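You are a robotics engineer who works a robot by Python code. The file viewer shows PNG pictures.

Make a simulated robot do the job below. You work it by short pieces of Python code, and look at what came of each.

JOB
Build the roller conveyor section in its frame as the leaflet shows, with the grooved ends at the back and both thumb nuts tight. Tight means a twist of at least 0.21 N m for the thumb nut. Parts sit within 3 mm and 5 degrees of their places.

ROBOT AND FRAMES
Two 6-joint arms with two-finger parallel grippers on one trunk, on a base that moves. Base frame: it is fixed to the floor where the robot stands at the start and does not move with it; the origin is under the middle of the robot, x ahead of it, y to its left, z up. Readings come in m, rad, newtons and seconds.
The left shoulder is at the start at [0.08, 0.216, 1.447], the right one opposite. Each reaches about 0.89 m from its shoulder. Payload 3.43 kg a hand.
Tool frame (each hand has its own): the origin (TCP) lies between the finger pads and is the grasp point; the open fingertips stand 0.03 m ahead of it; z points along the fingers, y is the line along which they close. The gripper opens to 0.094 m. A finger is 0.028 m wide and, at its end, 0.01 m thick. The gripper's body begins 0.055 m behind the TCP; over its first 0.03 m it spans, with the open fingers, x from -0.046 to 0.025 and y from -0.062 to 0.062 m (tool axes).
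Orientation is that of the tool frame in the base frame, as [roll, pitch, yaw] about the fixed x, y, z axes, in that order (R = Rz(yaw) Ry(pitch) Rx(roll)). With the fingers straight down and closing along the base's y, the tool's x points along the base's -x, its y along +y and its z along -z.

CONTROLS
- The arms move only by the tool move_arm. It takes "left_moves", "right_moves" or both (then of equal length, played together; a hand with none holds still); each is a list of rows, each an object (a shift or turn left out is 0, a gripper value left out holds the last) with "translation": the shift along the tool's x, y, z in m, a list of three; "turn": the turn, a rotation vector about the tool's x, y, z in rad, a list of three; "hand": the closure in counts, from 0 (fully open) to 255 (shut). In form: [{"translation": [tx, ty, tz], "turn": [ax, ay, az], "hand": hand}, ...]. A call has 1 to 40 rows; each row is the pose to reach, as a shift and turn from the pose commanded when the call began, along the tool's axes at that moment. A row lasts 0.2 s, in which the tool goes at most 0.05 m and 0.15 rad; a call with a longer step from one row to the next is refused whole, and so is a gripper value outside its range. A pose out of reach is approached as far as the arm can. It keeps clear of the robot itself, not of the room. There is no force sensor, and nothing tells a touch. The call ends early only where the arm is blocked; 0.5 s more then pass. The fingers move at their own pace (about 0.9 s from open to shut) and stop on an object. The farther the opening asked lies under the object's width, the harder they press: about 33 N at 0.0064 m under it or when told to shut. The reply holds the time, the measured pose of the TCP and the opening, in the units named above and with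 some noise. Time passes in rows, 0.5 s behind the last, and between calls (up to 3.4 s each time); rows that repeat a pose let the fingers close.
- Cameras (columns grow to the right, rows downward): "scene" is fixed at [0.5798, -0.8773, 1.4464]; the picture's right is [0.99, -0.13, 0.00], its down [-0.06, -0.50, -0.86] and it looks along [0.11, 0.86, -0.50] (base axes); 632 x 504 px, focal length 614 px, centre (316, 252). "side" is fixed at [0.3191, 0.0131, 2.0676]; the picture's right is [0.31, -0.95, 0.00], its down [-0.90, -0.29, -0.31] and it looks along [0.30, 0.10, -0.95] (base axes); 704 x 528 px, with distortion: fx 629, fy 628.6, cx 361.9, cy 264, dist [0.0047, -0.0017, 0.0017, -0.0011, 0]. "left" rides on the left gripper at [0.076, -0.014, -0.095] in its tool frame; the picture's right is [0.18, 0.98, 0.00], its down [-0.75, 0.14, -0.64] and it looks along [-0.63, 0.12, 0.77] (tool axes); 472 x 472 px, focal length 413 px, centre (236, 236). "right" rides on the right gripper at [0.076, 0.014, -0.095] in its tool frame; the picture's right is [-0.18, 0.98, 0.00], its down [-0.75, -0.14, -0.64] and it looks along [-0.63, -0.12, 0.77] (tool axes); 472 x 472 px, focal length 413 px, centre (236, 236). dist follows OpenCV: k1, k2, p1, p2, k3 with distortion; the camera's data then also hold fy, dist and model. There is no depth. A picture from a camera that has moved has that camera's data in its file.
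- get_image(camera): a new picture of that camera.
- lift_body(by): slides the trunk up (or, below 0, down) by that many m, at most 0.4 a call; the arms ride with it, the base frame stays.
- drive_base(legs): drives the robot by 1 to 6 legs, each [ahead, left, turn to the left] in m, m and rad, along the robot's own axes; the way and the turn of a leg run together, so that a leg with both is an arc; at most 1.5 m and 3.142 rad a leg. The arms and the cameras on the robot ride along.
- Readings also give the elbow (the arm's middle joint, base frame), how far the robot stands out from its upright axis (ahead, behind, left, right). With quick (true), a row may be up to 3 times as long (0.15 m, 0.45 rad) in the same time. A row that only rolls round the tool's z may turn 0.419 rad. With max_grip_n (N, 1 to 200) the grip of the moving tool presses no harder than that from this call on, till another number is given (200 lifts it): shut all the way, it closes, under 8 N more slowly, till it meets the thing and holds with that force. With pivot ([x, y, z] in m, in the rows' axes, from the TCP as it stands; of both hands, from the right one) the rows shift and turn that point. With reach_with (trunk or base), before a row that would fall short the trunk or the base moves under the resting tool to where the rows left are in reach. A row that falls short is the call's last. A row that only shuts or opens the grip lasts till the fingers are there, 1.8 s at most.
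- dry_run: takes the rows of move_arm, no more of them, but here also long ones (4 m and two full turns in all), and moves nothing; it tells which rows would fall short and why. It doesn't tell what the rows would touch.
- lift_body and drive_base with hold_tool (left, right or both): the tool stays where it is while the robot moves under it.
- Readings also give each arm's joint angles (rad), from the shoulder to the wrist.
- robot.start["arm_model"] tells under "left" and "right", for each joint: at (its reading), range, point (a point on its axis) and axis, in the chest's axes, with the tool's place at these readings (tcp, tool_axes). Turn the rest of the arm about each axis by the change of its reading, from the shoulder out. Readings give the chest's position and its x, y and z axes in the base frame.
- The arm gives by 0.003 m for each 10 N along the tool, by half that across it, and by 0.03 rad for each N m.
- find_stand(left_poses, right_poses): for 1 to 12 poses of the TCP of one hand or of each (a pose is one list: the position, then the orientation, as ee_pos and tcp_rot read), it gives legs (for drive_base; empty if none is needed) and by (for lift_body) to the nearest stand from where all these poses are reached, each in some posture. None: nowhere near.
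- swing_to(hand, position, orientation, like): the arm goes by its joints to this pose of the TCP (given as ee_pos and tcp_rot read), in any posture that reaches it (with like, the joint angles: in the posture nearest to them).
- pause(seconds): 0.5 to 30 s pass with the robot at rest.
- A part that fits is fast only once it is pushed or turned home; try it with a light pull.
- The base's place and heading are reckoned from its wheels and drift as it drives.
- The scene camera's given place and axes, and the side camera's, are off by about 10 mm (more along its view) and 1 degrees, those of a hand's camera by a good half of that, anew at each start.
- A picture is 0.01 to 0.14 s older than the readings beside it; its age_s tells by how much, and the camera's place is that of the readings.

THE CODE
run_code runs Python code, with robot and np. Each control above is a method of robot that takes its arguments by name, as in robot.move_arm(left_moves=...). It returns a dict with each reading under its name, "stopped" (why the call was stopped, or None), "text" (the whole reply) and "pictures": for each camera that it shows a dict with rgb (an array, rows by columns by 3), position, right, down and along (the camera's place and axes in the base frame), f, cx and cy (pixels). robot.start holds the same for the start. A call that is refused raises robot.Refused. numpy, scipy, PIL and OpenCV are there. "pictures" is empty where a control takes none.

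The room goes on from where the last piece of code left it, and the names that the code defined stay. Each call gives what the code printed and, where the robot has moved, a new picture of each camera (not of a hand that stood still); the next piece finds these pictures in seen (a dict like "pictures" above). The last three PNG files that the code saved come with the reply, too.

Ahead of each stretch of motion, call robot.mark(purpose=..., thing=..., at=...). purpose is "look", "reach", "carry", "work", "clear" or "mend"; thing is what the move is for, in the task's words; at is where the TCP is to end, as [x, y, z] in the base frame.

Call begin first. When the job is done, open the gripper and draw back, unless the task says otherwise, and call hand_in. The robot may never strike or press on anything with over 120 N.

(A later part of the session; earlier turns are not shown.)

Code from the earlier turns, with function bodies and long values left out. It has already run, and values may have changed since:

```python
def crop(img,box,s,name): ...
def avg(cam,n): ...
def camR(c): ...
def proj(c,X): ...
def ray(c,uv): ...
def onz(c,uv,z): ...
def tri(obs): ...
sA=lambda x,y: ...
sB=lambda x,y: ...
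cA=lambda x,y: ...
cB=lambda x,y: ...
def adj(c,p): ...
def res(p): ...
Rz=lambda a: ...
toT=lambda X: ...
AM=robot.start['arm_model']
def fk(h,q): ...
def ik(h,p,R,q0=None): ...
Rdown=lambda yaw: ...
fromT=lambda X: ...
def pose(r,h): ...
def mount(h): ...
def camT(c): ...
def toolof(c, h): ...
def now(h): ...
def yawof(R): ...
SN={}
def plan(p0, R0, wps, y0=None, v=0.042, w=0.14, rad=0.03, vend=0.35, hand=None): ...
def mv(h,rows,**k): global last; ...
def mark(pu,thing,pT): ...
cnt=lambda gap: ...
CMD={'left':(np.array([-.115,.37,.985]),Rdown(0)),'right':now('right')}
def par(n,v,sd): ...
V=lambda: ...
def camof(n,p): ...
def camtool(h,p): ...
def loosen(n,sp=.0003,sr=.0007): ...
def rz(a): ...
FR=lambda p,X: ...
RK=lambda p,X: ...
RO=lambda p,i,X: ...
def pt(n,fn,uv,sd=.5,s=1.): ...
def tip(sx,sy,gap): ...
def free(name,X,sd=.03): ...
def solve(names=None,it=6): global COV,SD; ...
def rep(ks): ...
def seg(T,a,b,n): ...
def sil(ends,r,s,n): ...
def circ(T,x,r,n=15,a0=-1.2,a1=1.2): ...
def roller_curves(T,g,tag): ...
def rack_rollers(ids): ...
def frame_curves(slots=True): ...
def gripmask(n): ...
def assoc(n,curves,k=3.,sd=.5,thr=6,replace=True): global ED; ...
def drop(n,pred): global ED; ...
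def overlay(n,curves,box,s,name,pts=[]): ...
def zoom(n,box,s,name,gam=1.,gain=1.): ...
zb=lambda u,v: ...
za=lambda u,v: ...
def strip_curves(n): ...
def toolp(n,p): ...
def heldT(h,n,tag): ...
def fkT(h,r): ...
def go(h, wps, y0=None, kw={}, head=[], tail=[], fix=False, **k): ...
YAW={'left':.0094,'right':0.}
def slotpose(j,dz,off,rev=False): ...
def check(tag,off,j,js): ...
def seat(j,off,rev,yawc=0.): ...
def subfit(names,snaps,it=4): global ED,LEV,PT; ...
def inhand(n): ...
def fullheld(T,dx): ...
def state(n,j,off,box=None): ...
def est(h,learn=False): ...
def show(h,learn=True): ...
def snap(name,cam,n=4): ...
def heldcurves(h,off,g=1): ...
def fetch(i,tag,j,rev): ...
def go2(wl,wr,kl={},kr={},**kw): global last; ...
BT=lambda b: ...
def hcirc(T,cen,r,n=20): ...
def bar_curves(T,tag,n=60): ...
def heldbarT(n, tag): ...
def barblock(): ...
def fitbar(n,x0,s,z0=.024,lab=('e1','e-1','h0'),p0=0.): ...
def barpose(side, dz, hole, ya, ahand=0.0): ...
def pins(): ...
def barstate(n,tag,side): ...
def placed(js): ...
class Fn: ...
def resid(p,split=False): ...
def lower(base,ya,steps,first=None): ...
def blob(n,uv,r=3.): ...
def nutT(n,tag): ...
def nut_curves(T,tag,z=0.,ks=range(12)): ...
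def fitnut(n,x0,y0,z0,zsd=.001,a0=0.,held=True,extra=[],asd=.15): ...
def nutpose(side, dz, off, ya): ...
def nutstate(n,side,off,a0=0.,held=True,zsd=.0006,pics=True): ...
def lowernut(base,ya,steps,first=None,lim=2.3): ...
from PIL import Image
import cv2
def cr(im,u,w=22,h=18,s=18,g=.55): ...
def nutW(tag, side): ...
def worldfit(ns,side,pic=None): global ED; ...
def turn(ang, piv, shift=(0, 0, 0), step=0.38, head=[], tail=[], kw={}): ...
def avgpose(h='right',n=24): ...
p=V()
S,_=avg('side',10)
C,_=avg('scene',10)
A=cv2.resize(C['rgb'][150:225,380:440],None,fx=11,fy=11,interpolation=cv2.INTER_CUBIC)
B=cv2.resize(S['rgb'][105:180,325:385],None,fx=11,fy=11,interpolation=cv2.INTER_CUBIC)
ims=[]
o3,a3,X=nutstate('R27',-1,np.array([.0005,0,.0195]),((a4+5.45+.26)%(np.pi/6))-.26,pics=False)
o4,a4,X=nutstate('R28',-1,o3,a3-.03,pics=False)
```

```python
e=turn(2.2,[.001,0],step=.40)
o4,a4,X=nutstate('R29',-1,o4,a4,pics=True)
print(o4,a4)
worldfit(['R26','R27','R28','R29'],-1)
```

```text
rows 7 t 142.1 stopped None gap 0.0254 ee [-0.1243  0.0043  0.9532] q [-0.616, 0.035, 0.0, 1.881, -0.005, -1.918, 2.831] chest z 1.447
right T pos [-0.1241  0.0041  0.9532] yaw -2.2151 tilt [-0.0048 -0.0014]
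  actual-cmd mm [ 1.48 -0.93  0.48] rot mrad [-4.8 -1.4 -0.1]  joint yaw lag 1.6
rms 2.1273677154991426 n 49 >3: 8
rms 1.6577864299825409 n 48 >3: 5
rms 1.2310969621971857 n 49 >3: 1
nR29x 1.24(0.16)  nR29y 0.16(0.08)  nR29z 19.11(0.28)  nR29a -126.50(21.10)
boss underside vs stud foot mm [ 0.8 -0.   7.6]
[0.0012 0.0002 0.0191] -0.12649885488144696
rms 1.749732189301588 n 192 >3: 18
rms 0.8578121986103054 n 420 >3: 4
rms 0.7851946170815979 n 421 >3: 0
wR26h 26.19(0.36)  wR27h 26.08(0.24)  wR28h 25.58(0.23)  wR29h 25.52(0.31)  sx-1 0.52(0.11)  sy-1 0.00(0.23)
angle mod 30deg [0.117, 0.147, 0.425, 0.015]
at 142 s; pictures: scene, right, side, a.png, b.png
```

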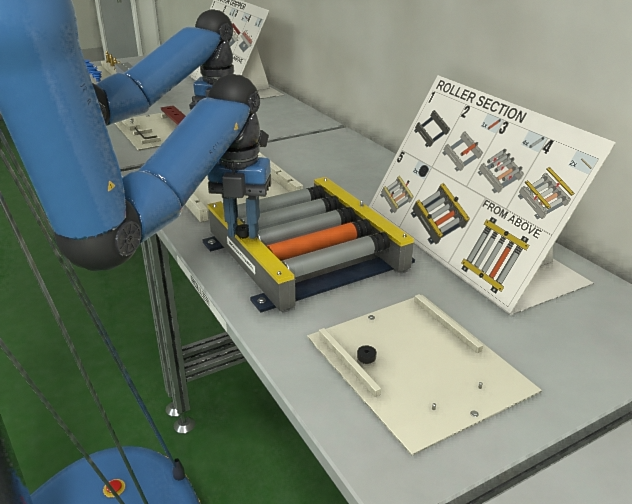

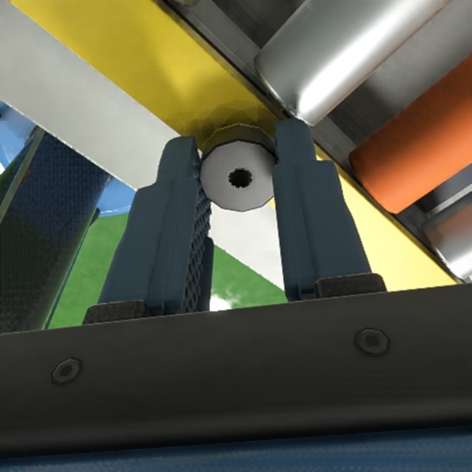

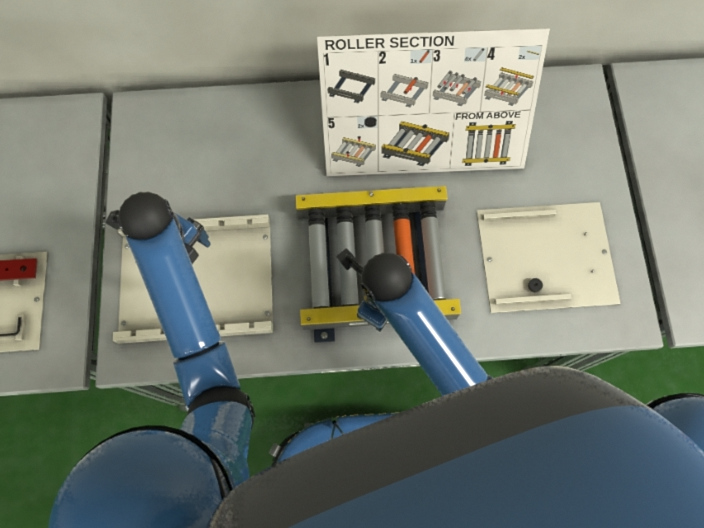

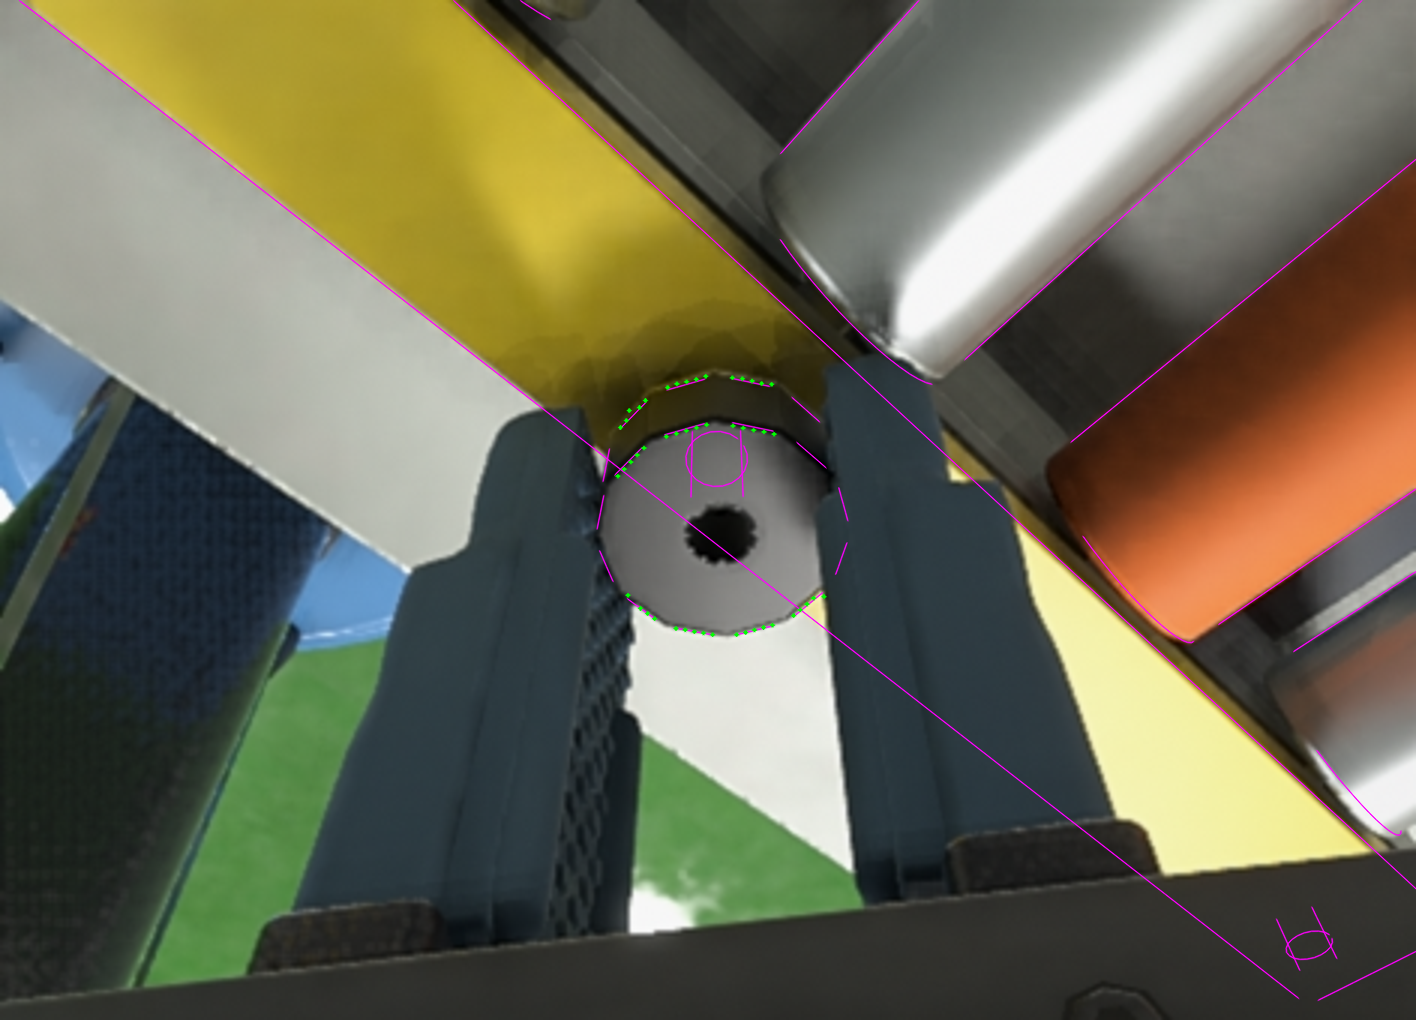

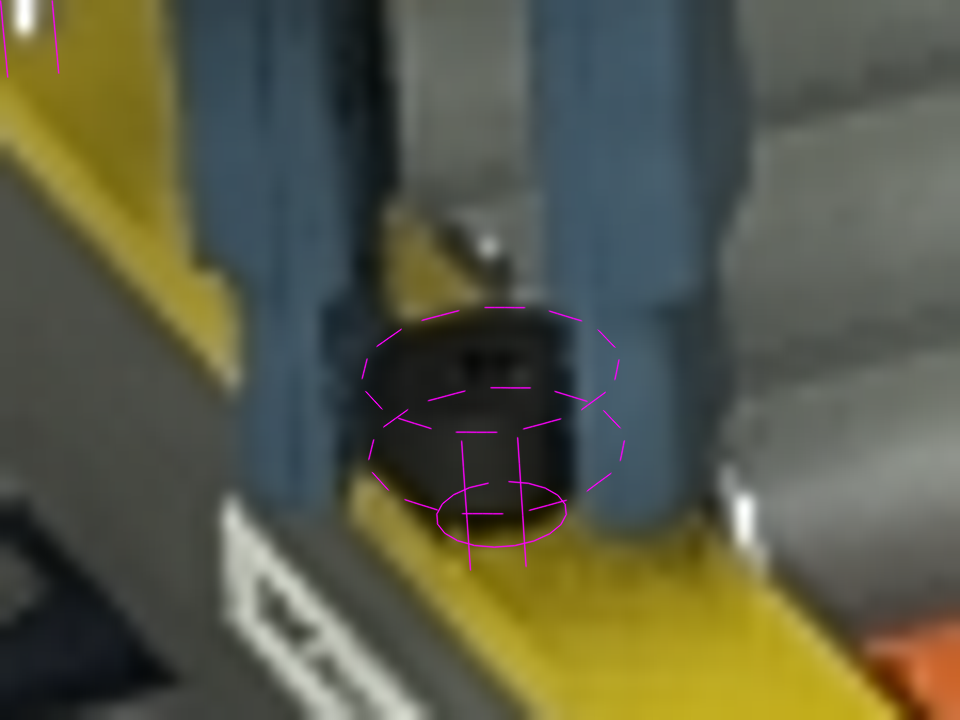

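```python
tgt=np.array([-.1236,.0056,.9527]); mark('work','front thumb nut',tgt)
e=turn(-5.6,None,shift=tgt-CMD['right'][0],step=.41,head=[cnt(.038)],tail=[255])
o3,a3,X=nutstate('R30',-1,np.array([.0005,0,.0195]),((a4+5.6+.26)%(np.pi/6))-.26,pics=False); print(o3,a3)
e=turn(3.4,None,shift=(0,0,-.001),step=.40)
o4,a4,X=nutstate('R31',-1,o3,a3-.03,pics=False)
print(o4,a4)
worldfit(['R27','R28','R29','R30','R31'],-1,'a.png')
```

```text
rows 17 t 147.4 stopped None gap 0.0261 ee [-0.1236  0.0041  0.9532] q [-0.614, 0.038, 0.0, 1.876, -0.002, -1.916, -2.773] chest z 1.4468
right T pos [-0.1233  0.0047  0.9527] yaw -2.8953 tilt [-0.0024  0.0006]
  actual-cmd mm [ 0.26 -0.93  0.02] rot mrad [-2.4  0.6  2.9]  joint yaw lag 3.6
rms 0.9000134799788391 n 49 >3: 0
rms 0.7450215348437932 n 49 >3: 0
rms 0.5488824650845343 n 49 >3: 1
nR30x 0.35(0.15)  nR30y -0.08(0.06)  nR30z 18.84(0.26)  nR30a 239.66(19.35)
boss underside vs stud foot mm [ 0.6 -0.4  7.4]
[ 0.0004 -0.0001  0.0188] 0.239663162182118
rows 10 t 149.8 stopped None gap 0.0257 ee [-0.1232  0.0043  0.9528] q [-0.616, 0.037, 0.0, 1.878, -0.003, -1.911, 0.632] chest z 1.4472
right T pos [-0.1231  0.0053  0.9531] yaw -0.0162 tilt [-0.0007 -0.0047]
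  actual-cmd mm [ 0.45 -0.29  1.4 ] rot mrad [-0.7 -4.7 -1.2]  joint yaw lag 0.6
rms 1.7125208765653364 n 45 >3: 6
rms 1.610159394140997 n 46 >3: 5
rms 0.6016738378197626 n 41 >3: 0
nR31x 0.08(0.15)  nR31y -0.13(0.09)  nR31z 18.64(0.27)  nR31a 158.05(21.24)
boss underside vs stud foot mm [0.8 0.  8. ]
[ 0.0001 -0.0001  0.0186] 0.15804868347005252
rms 1.5481853134553136 n 238 >3: 18
rms 0.8684698057459194 n 582 >3: 11
rms 0.6248670047119615 n 571 >3: 0
wR27h 26.08(0.25)  wR28h 25.57(0.23)  wR29h 25.41(0.31)  wR30h 25.27(0.24)  wR31h 24.86(0.23)  sx-1 0.52(0.11)  sy-1 0.06(0.21)
angle mod 30deg [0.146, 0.425, 0.027, 0.008, 0.182]
at 150 s; pictures: scene, right, side, a.png
```

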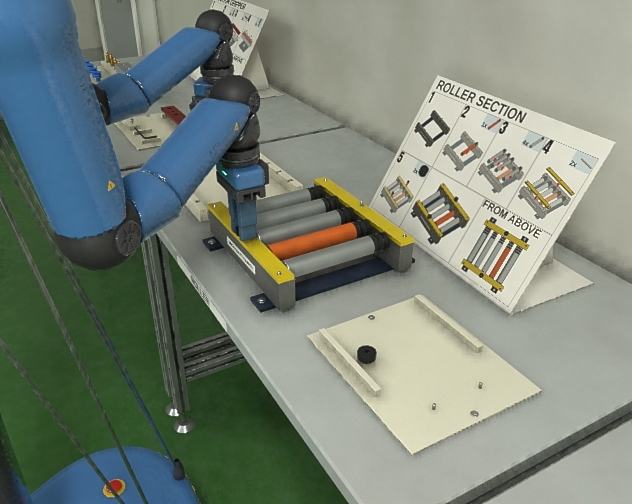

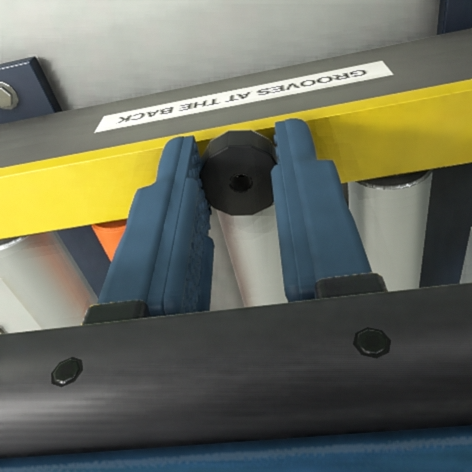

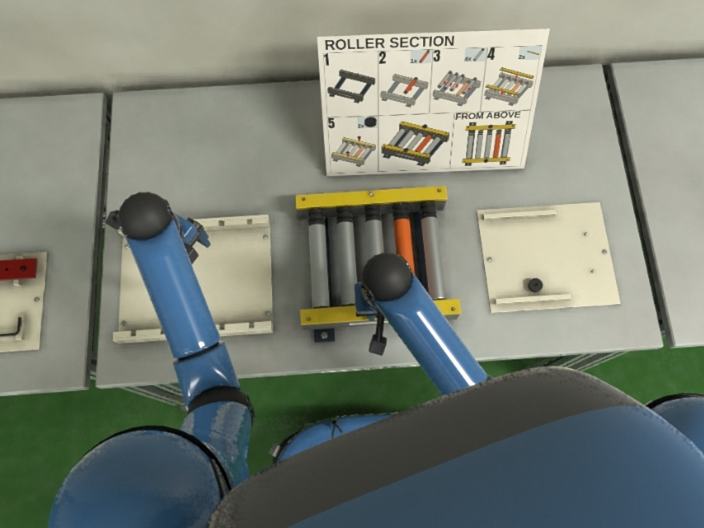

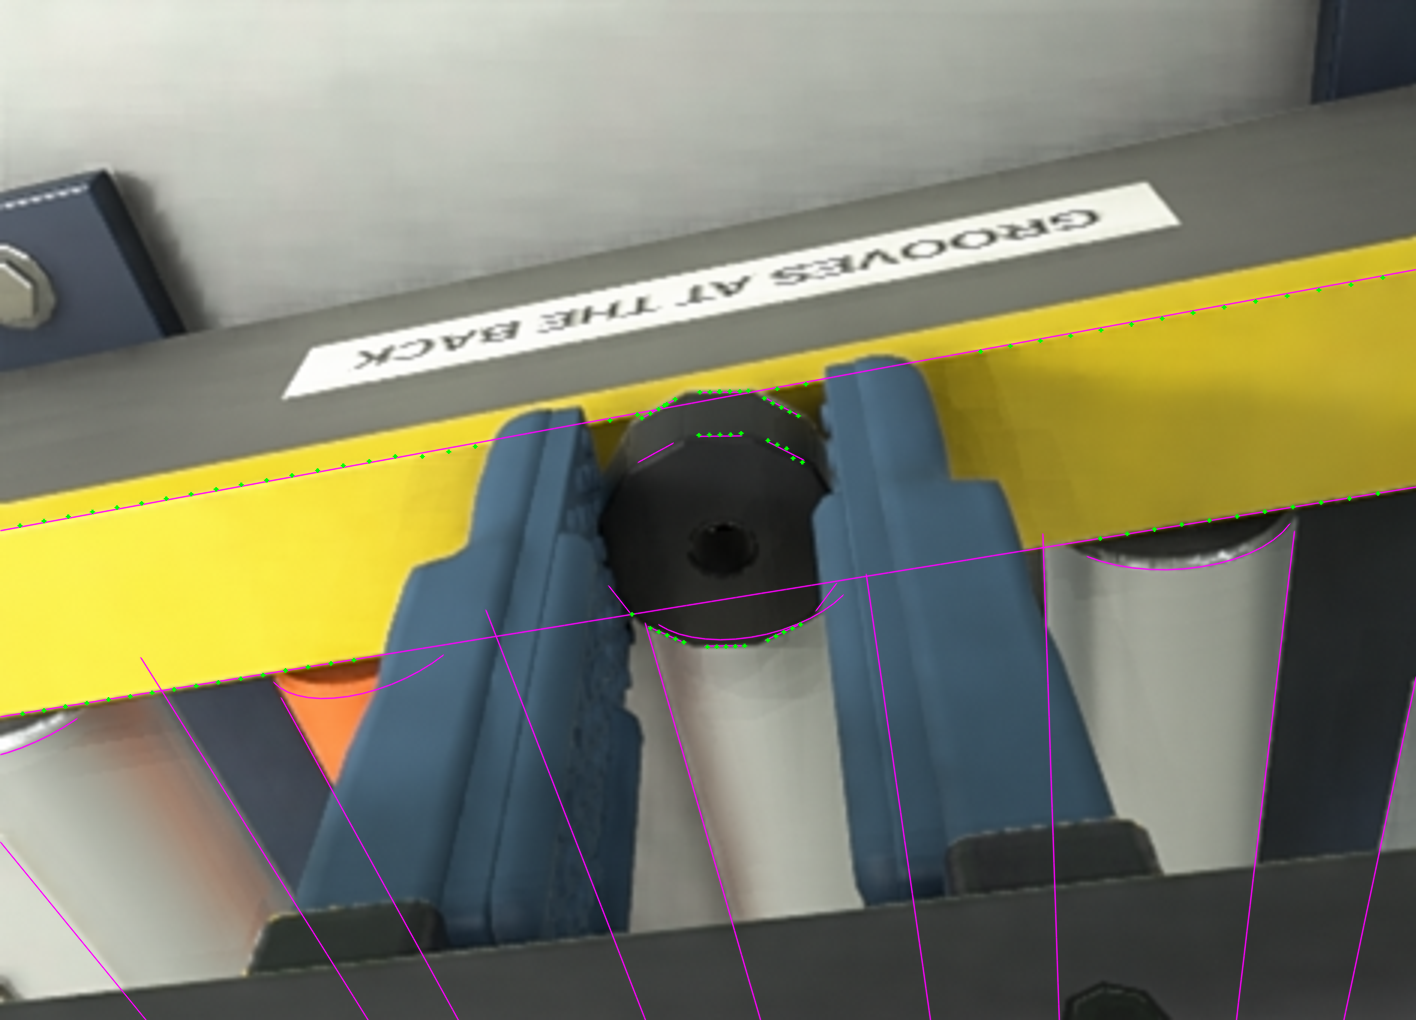

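```python
e=turn(2.2,None,step=.40)
o4,a4,X=nutstate('R32',-1,o4,a4,pics=True)
print(o4,a4)
worldfit(['R29','R30','R31','R32'],-1)
```

```text
rows 7 t 151.8 stopped None gap 0.0256 ee [-0.1239  0.0044  0.9522] q [-0.616, 0.038, 0.0, 1.874, -0.002, -1.915, 2.833] chest z 1.4472
right T pos [-0.1233  0.0049  0.9524] yaw -2.2164 tilt [-0.0025  0.0011]
  actual-cmd mm [ 0.3  -0.72  0.72] rot mrad [-2.5  1.1 -1.4]  joint yaw lag -0.4
rms 1.82019663441079 n 48 >3: 5
rms 1.6919591251330621 n 48 >3: 4
rms 1.2473250885115028 n 48 >3: 1
nR32x 0.40(0.19)  nR32y 0.06(0.08)  nR32z 17.81(0.32)  nR32a -18.35(20.48)
boss underside vs stud foot mm [0.9 0.1 8.1]
[0.0004 0.0001 0.0178] -0.01835137384439209
rms 1.7512837381739792 n 189 >3: 16
rms 0.8645679721704026 n 435 >3: 5
rms 0.7220719150694681 n 430 >3: 0
wR29h 25.54(0.32)  wR30h 25.30(0.25)  wR31h 24.85(0.24)  wR32h 25.17(0.32)  sx-1 0.53(0.11)  sy-1 -0.26(0.23)
angle mod 30deg [0.015, 0.008, 0.19, 0.045]
at 152 s; pictures: scene, right, side, a.png, b.png
```

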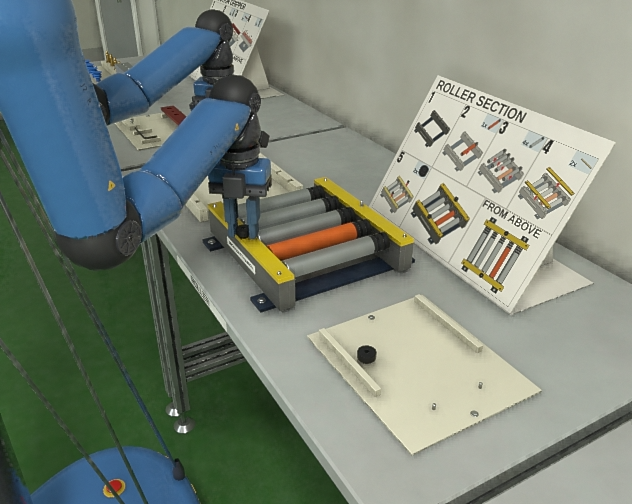

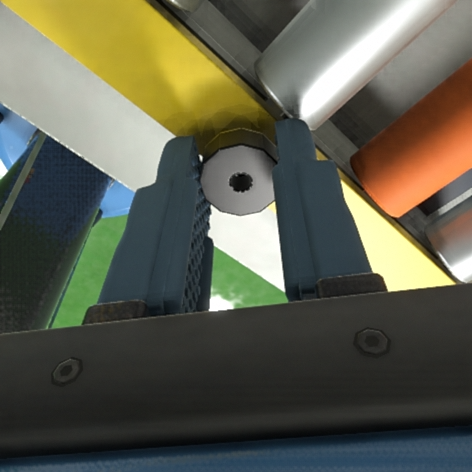

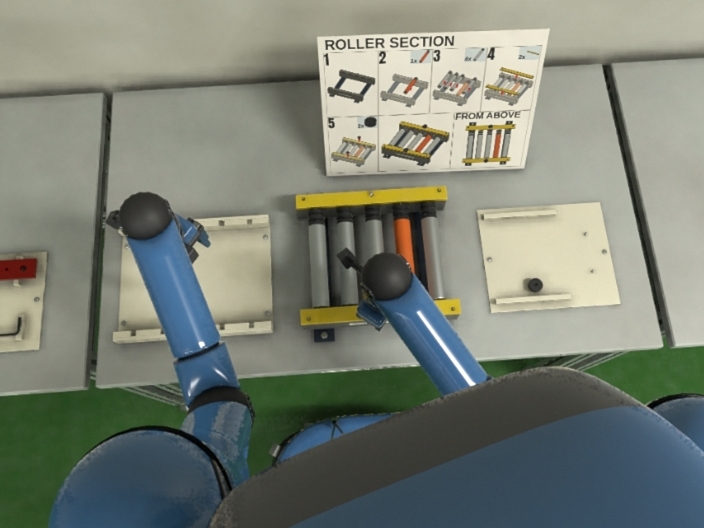

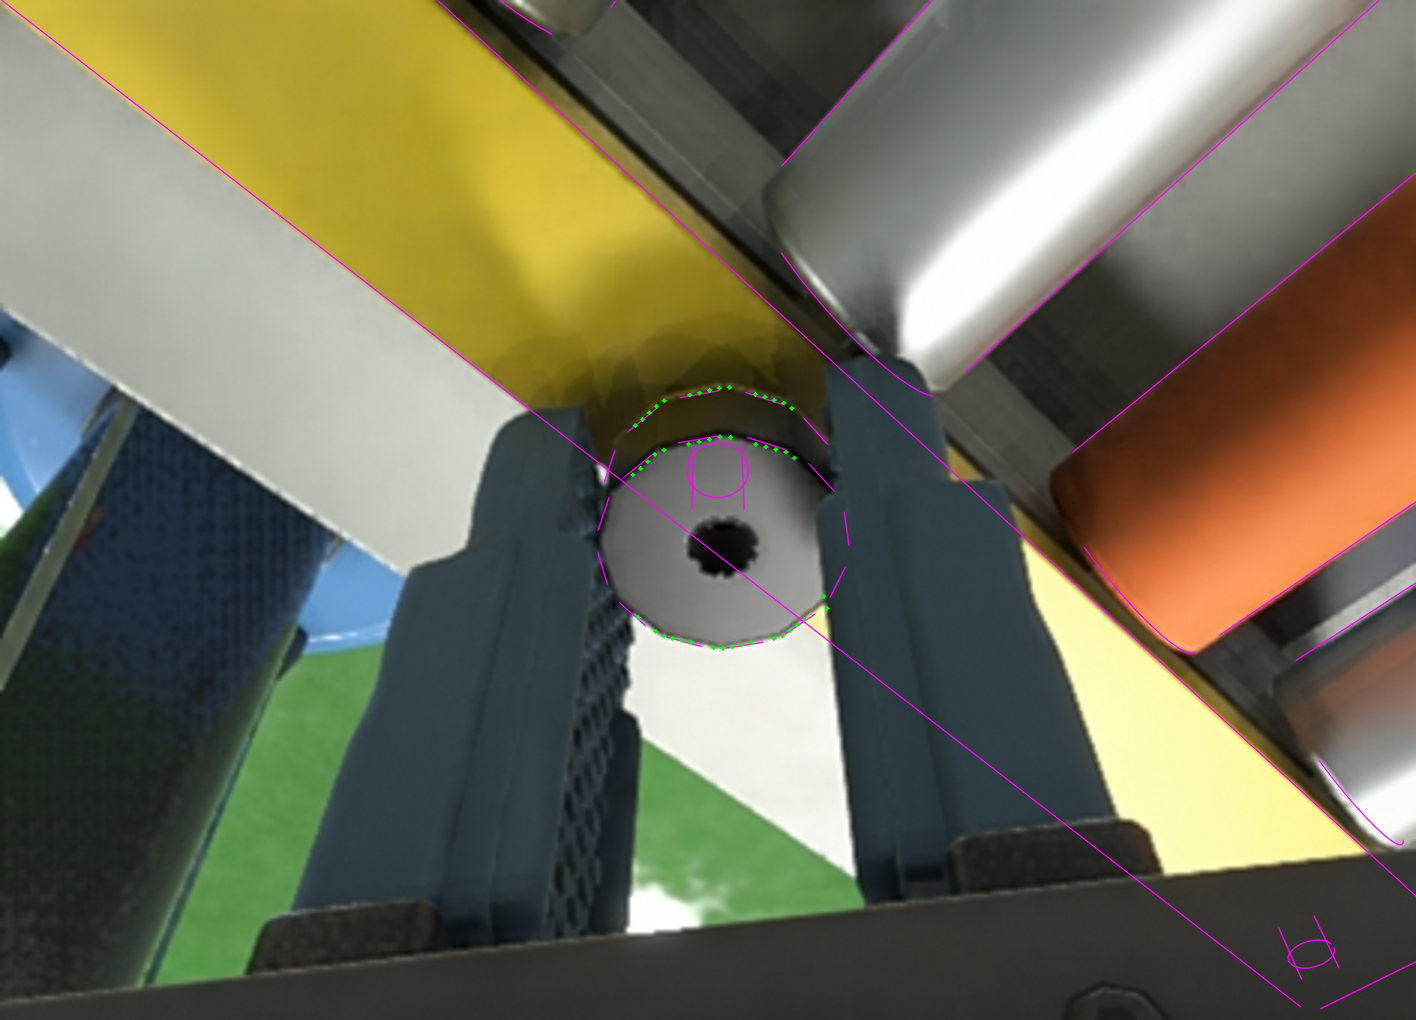

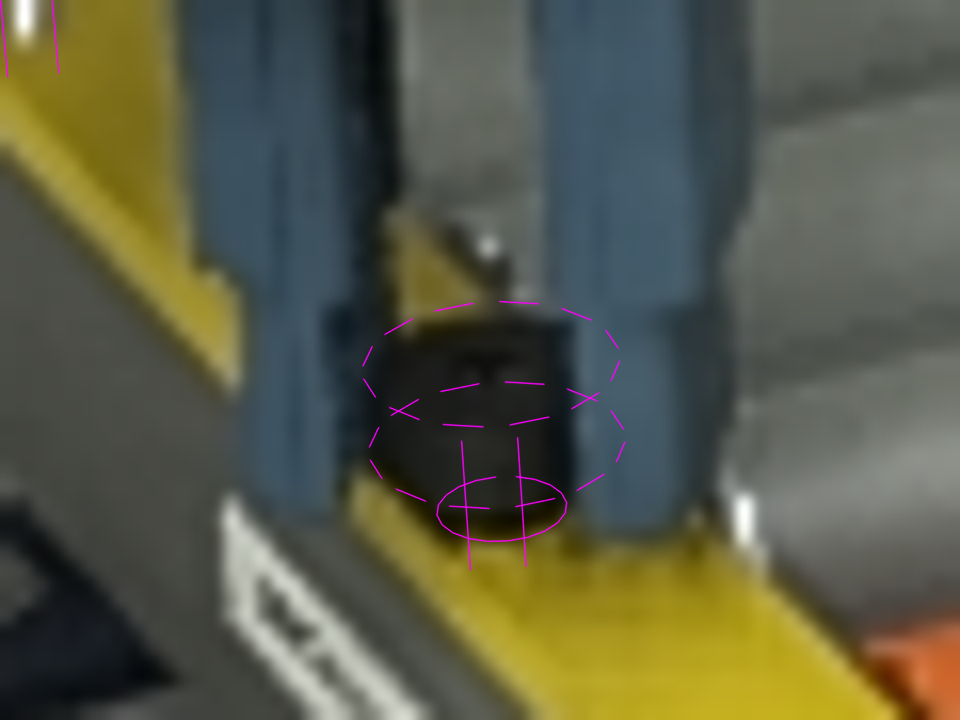

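```python
for a0 in (-.2,-.12,.0,.12):
    fitnut('R32',.0003,0,.0186,zsd=.0006,a0=a0)
tag,cs=fitnut('R32',.0003,0,.0186,zsd=.0006,a0=-.12)
worldfit(['R29','R30','R31','R32'],-1)
print(AM['right']['range'])
def cr2(n,c=(240,172),w=60,h=55,s=6,g=.5): return cr(np.asarray(SN[n]['rgb']).astype(float),np.array(c),w,h,s,g)
Image.fromarray(np.vstack([np.hstack([cr2('R29'),cr2('R30')]),np.hstack([cr2('R31'),cr2('R32')])])).save('b.png')
```

```text
rms 1.513781571516952 n 150 >3: 9
rms 1.174119896408735 n 148 >3: 5
rms 0.9079108601876136 n 147 >3: 0
nR32x -0.12(0.16)  nR32y 0.02(0.08)  nR32z 18.64(0.27)  nR32a -92.24(21.66)
rms 1.4499508459371104 n 149 >3: 10
rms 1.0213159475658533 n 148 >3: 2
rms 0.9108849697266926 n 147 >3: 0
nR32x -0.12(0.16)  nR32y 0.02(0.08)  nR32z 18.65(0.27)  nR32a -85.28(21.75)
rms 1.2207154047001392 n 148 >3: 5
rms 1.0604360942165545 n 148 >3: 3
rms 0.9091073844105999 n 147 >3: 0
nR32x -0.14(0.16)  nR32y 0.02(0.08)  nR32z 18.67(0.27)  nR32a -88.93(21.63)
rms 1.4790531325593401 n 150 >3: 10
rms 1.074582669102102 n 149 >3: 2
rms 0.954701343885841 n 148 >3: 1
nR32x -0.08(0.16)  nR32y 0.03(0.08)  nR32z 18.57(0.28)  nR32a -79.43(21.37)
rms 1.4499508459371104 n 149 >3: 10
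rms 1.0213159475658533 n 148 >3: 2
rms 0.9108849697266926 n 147 >3: 0
nR32x -0.12(0.16)  nR32y 0.02(0.08)  nR32z 18.65(0.27)  nR32a -85.28(21.75)
rms 1.549791441659422 n 186 >3: 12
rms 0.8777637481733801 n 435 >3: 5
rms 0.7331195471132248 n 432 >3: 0
wR29h 25.49(0.32)  wR30h 25.30(0.25)  wR31h 24.85(0.24)  wR32h 25.18(0.32)  sx-1 0.53(0.11)  sy-1 -0.26(0.23)
angle mod 30deg [0.016, 0.008, 0.191, 0.058]
[[-1.8675, 1.8675], [-1.15192, 2.16421], [0.0, 0.0], [0.03491, 2.56563], [-2.86234, 2.86234], [-2.00713, 2.00713], [-3.00197, 3.00197]]
at 152 s; pictures: b.png
```

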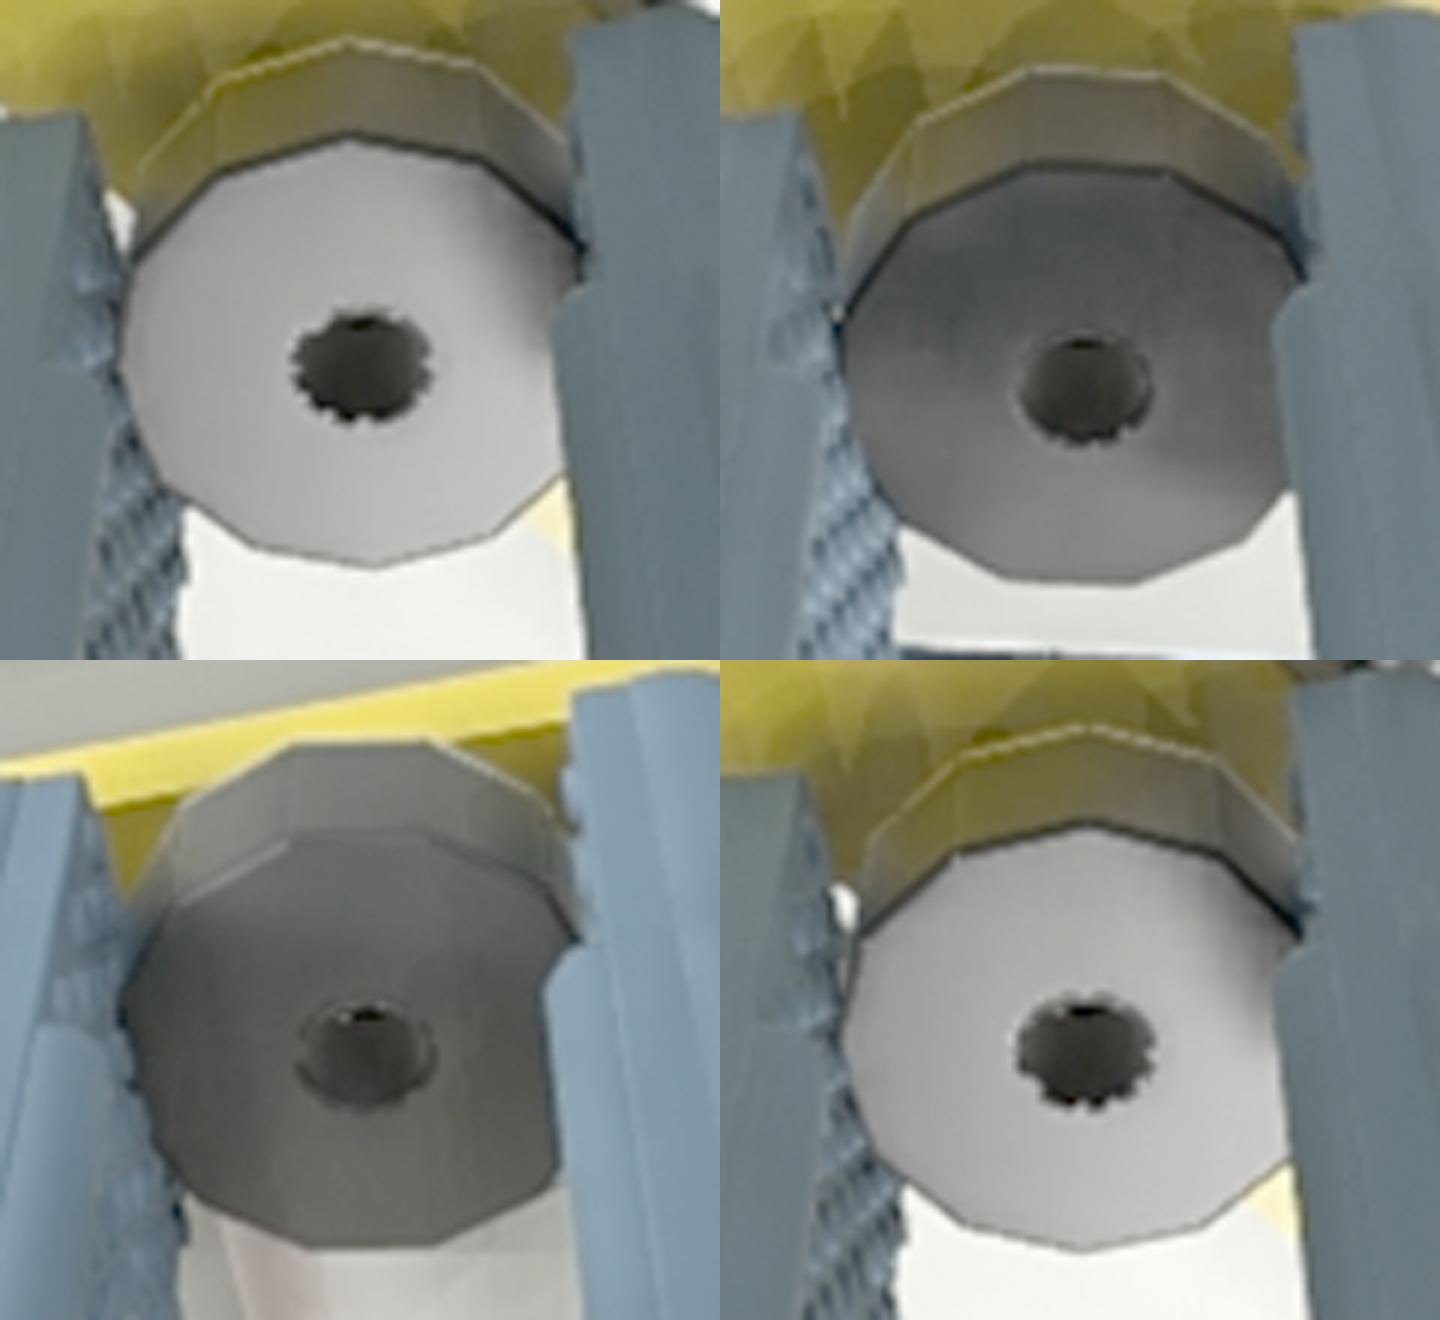

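```python
def nutangle(n,off,side):
    # angle of the nut in the hand (global search), then in the frame
    snap(n,'right',4); best=None
    import io,contextlib
    for a0 in np.arange(-.26,.26,.087):
        buf=io.StringIO()
        with contextlib.redirect_stdout(buf): tag,cs=fitnut(n,*off,zsd=.0005,a0=a0,asd=.3)
        L=[l for l in buf.getvalue().split('\n') if l.startswith('rms')][-1].split(); p=V()
        sc=float(L[1])/np.sqrt(int(L[3])/50)
        if best is None or sc<best[0]: best=(sc,np.array([p[tag+k] for k in 'xyz']),p[tag+'a'])
    y=yawof(est('right')[1]); w=(best[2]-y)%(np.pi/6)
    print('  %s fit %.2f off'%(n,best[0]),np.round(best[1]*1e3,1),'in hand %.3f'%((best[2]+np.pi/12)%(np.pi/6)-np.pi/12),'world mod 30deg %.3f'%w); return best[1],best[2],w
o4,a4,w0=nutangle('R32',np.array([0,0,.0186]),-1)
mark('work','front thumb nut',CMD['right'][0])
e=turn(-2.3,None,step=.41,head=[cnt(.038)],tail=[255],kw={'max_grip_n':200})
o4,a4,w1=nutangle('R33',np.array([0,0,.0186]),-1)
e=turn(.4,None,step=.4)
o4,a4,w2=nutangle('R34',o4,-1)
print('nut turned',(w2-w1+.06)%(np.pi/6)-.06)
Image.fromarray(np.hstack([cr2('R33'),cr2('R34')])).save('b.png')
```

```text
R32 fit 0.52 off [-0.1  0.  18.6] in hand -0.089 world mod 30deg 0.033
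rows 9 t 155.0 stopped None gap 0.025 ee [-0.1243  0.0054  0.9531] q [-0.618, 0.04, 0.0, 1.876, -0.002, -1.92, 0.534] chest z 1.4468
right T pos [-0.1239  0.0058  0.9532] yaw 0.0838 tilt [-0.0037  0.0025]
  actual-cmd mm [-0.32  0.24  1.54] rot mrad [-3.7  2.5 -1.2]  joint yaw lag 0.6
  R33 fit 0.91 off [-0.6 -0.1 18.6] in hand 0.139 world mod 30deg 0.055
rows 2 t 155.8 stopped None gap 0.025 ee [-0.1242  0.0059  0.9531] q [-0.616, 0.04, 0.0, 1.876, 0.0, -1.92, 0.92] chest z 1.4467
right T pos [-0.1241  0.0057  0.9534] yaw -0.3025 tilt [-0.0023  0.0038]
  actual-cmd mm [-0.49  0.08  1.68] rot mrad [-2.3  3.8 12.5]  joint yaw lag 12.6
  R34 fit 0.33 off [-0.8 -0.1 18.8] in hand 0.115 world mod 30deg 0.417
nut turned 0.3618685409772628
at 156 s; pictures: scene, right, side, b.png
```

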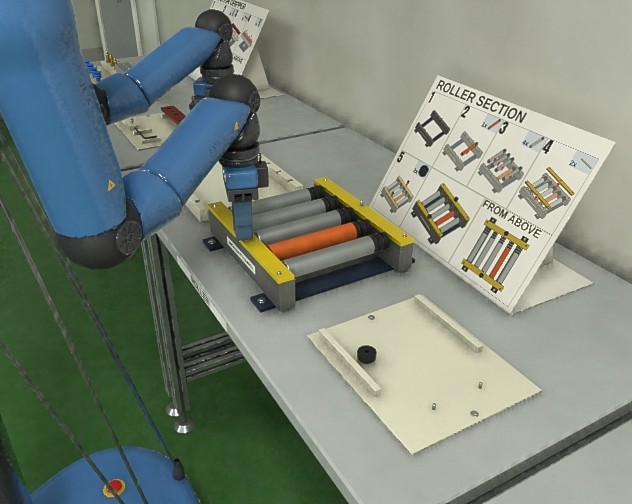

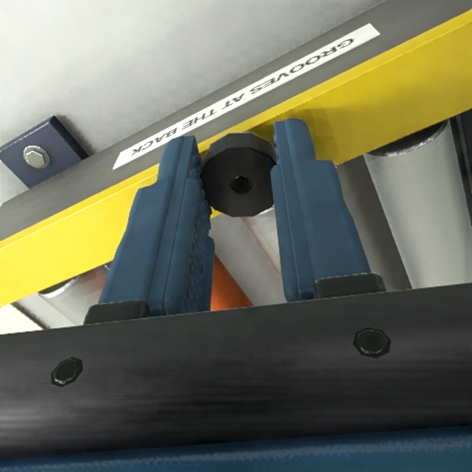

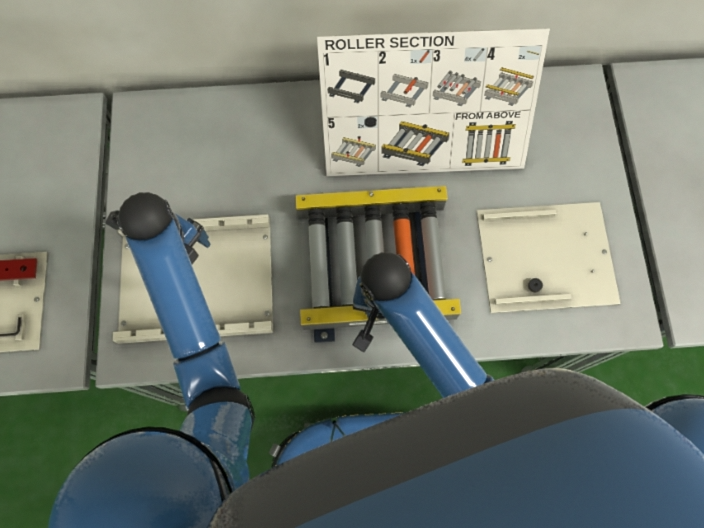

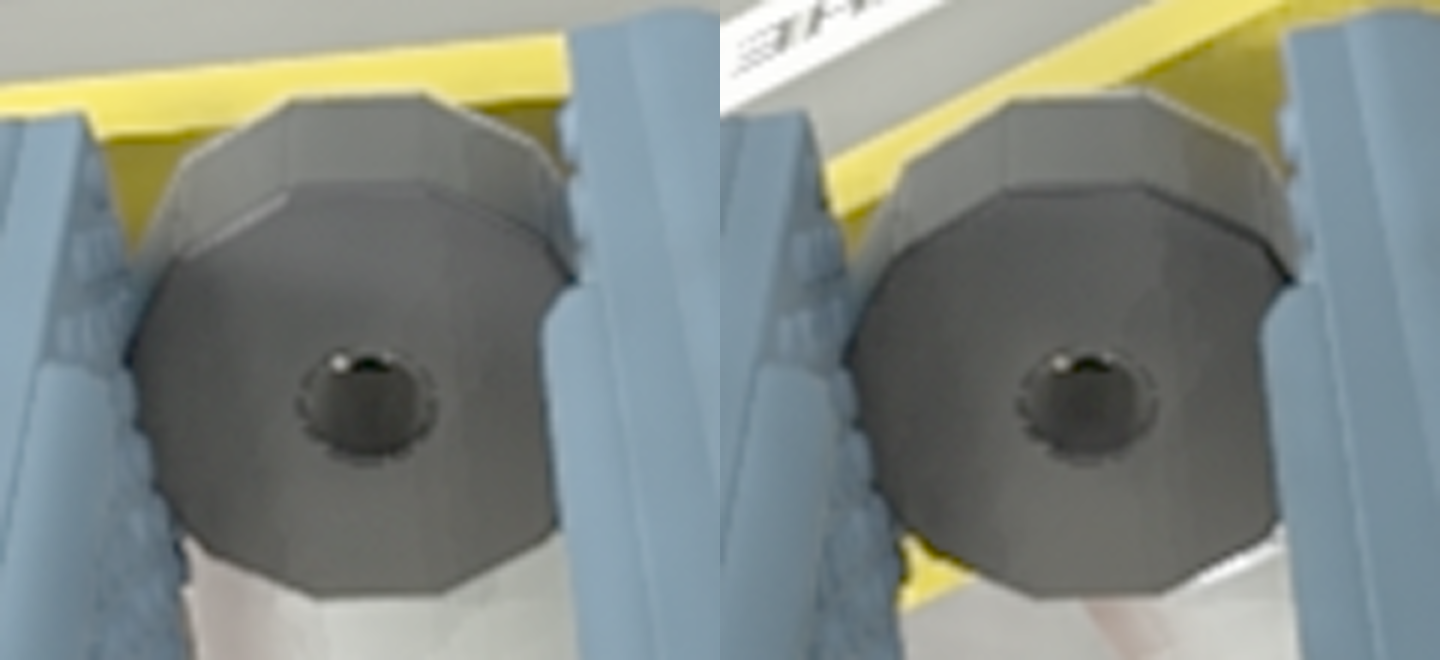

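```python
e=turn(.2,None,step=.4)
o4,a4,w3=nutangle('R35',o4,-1)
print('nut turned',(w3-w2+.1)%(np.pi/6)-.1)
Image.fromarray(np.hstack([cr2('R34'),cr2('R35')])).save('b.png')
```

```text
rows 2 t 156.4 stopped None gap 0.025 ee [-0.1252  0.0051  0.9531] q [-0.614, 0.04, 0.0, 1.873, 0.003, -1.918, 1.11] chest z 1.4456
right T pos [-0.1241  0.0054  0.9517] yaw -0.4940 tilt [0.     0.0058]
  actual-cmd mm [-0.45 -0.16  0.01] rot mrad [ 0.1  5.8 21. ]  joint yaw lag 20.6
  R35 fit 0.32 off [-0.8 -0.1 19. ] in hand 0.115 world mod 30deg 0.085
nut turned 0.19129053267394588
at 156 s; pictures: scene, right, side, b.png
```

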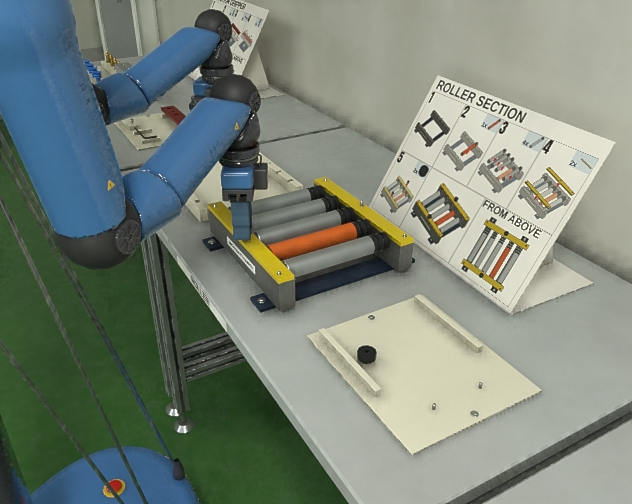

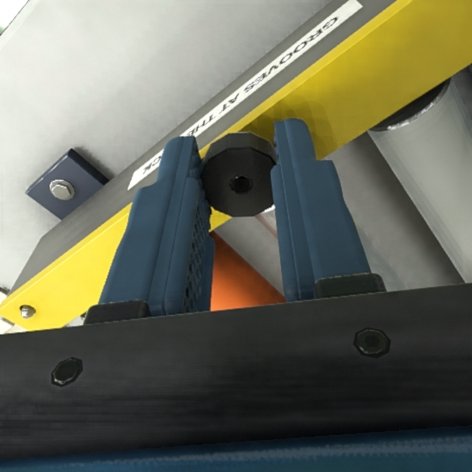

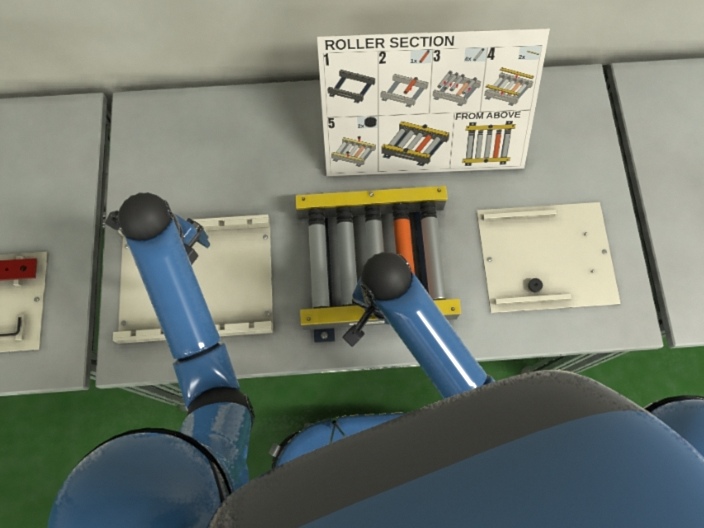

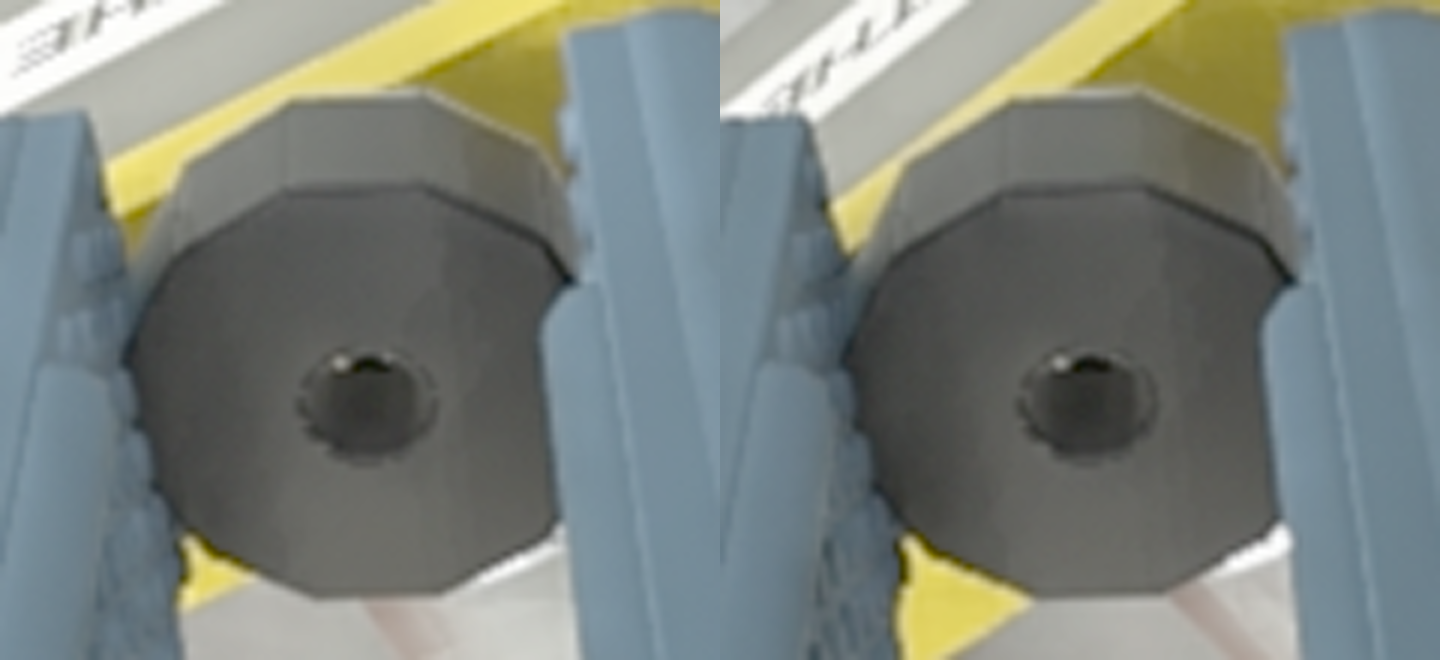

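```python
p=V(); n1=np.array([p['n1X'],p['n1Y'],.8895]); c=CMD['right'][0]
mark('clear','front thumb nut',c+[0,0,.018])
mv('right',[{'hand':cnt(.046)}],max_grip_n=18)
mark('reach','back thumb nut',n1)
go('right',[(c[0],c[1],.972,YAW['right']),(-.085,-.21,.968,-.05),(n1[0],n1[1]+.0005,.94,.1),(n1[0],n1[1]+.0005,n1[2],.1)],rad=.025)
snap('R36','right',3); tag,cs=fitnut('R36',0,0,.02,zsd=.0007,a0=0,held=False)
overlay('R36',cs,(0,0,472,340),3.,'a.png')
```

```text
rows 1 t 157.6 stopped None gap 0.0462 ee [-0.1235  0.0052  0.9523] q [-0.613, 0.04, 0.0, 1.871, 0.003, -1.915, 1.129] chest z 1.4472
rows 11 t 160.2 stopped None gap 0.0462 ee [-0.0717 -0.3076  0.8888] q [0.29, 0.017, 0.0, 1.698, 0.002, -1.714, -0.384] chest z 1.4473
right T pos [-0.0711 -0.3069  0.8894] yaw 0.0962 tilt [ 0.0014 -0.0019]
  actual-cmd mm [ 0.03 -0.99 -0.13] rot mrad [ 1.4 -1.9 -3.8]
rms 1.1664640335316132 n 75 >3: 3
rms 0.6296061726301156 n 75 >3: 0
rms 0.582156129850668 n 75 >3: 0
nR36x 0.76(0.12)  nR36y -0.12(0.04)  nR36z 19.24(0.21)  nR36a -25.38(15.23)
at 160 s; pictures: scene, right, side, a.png
```

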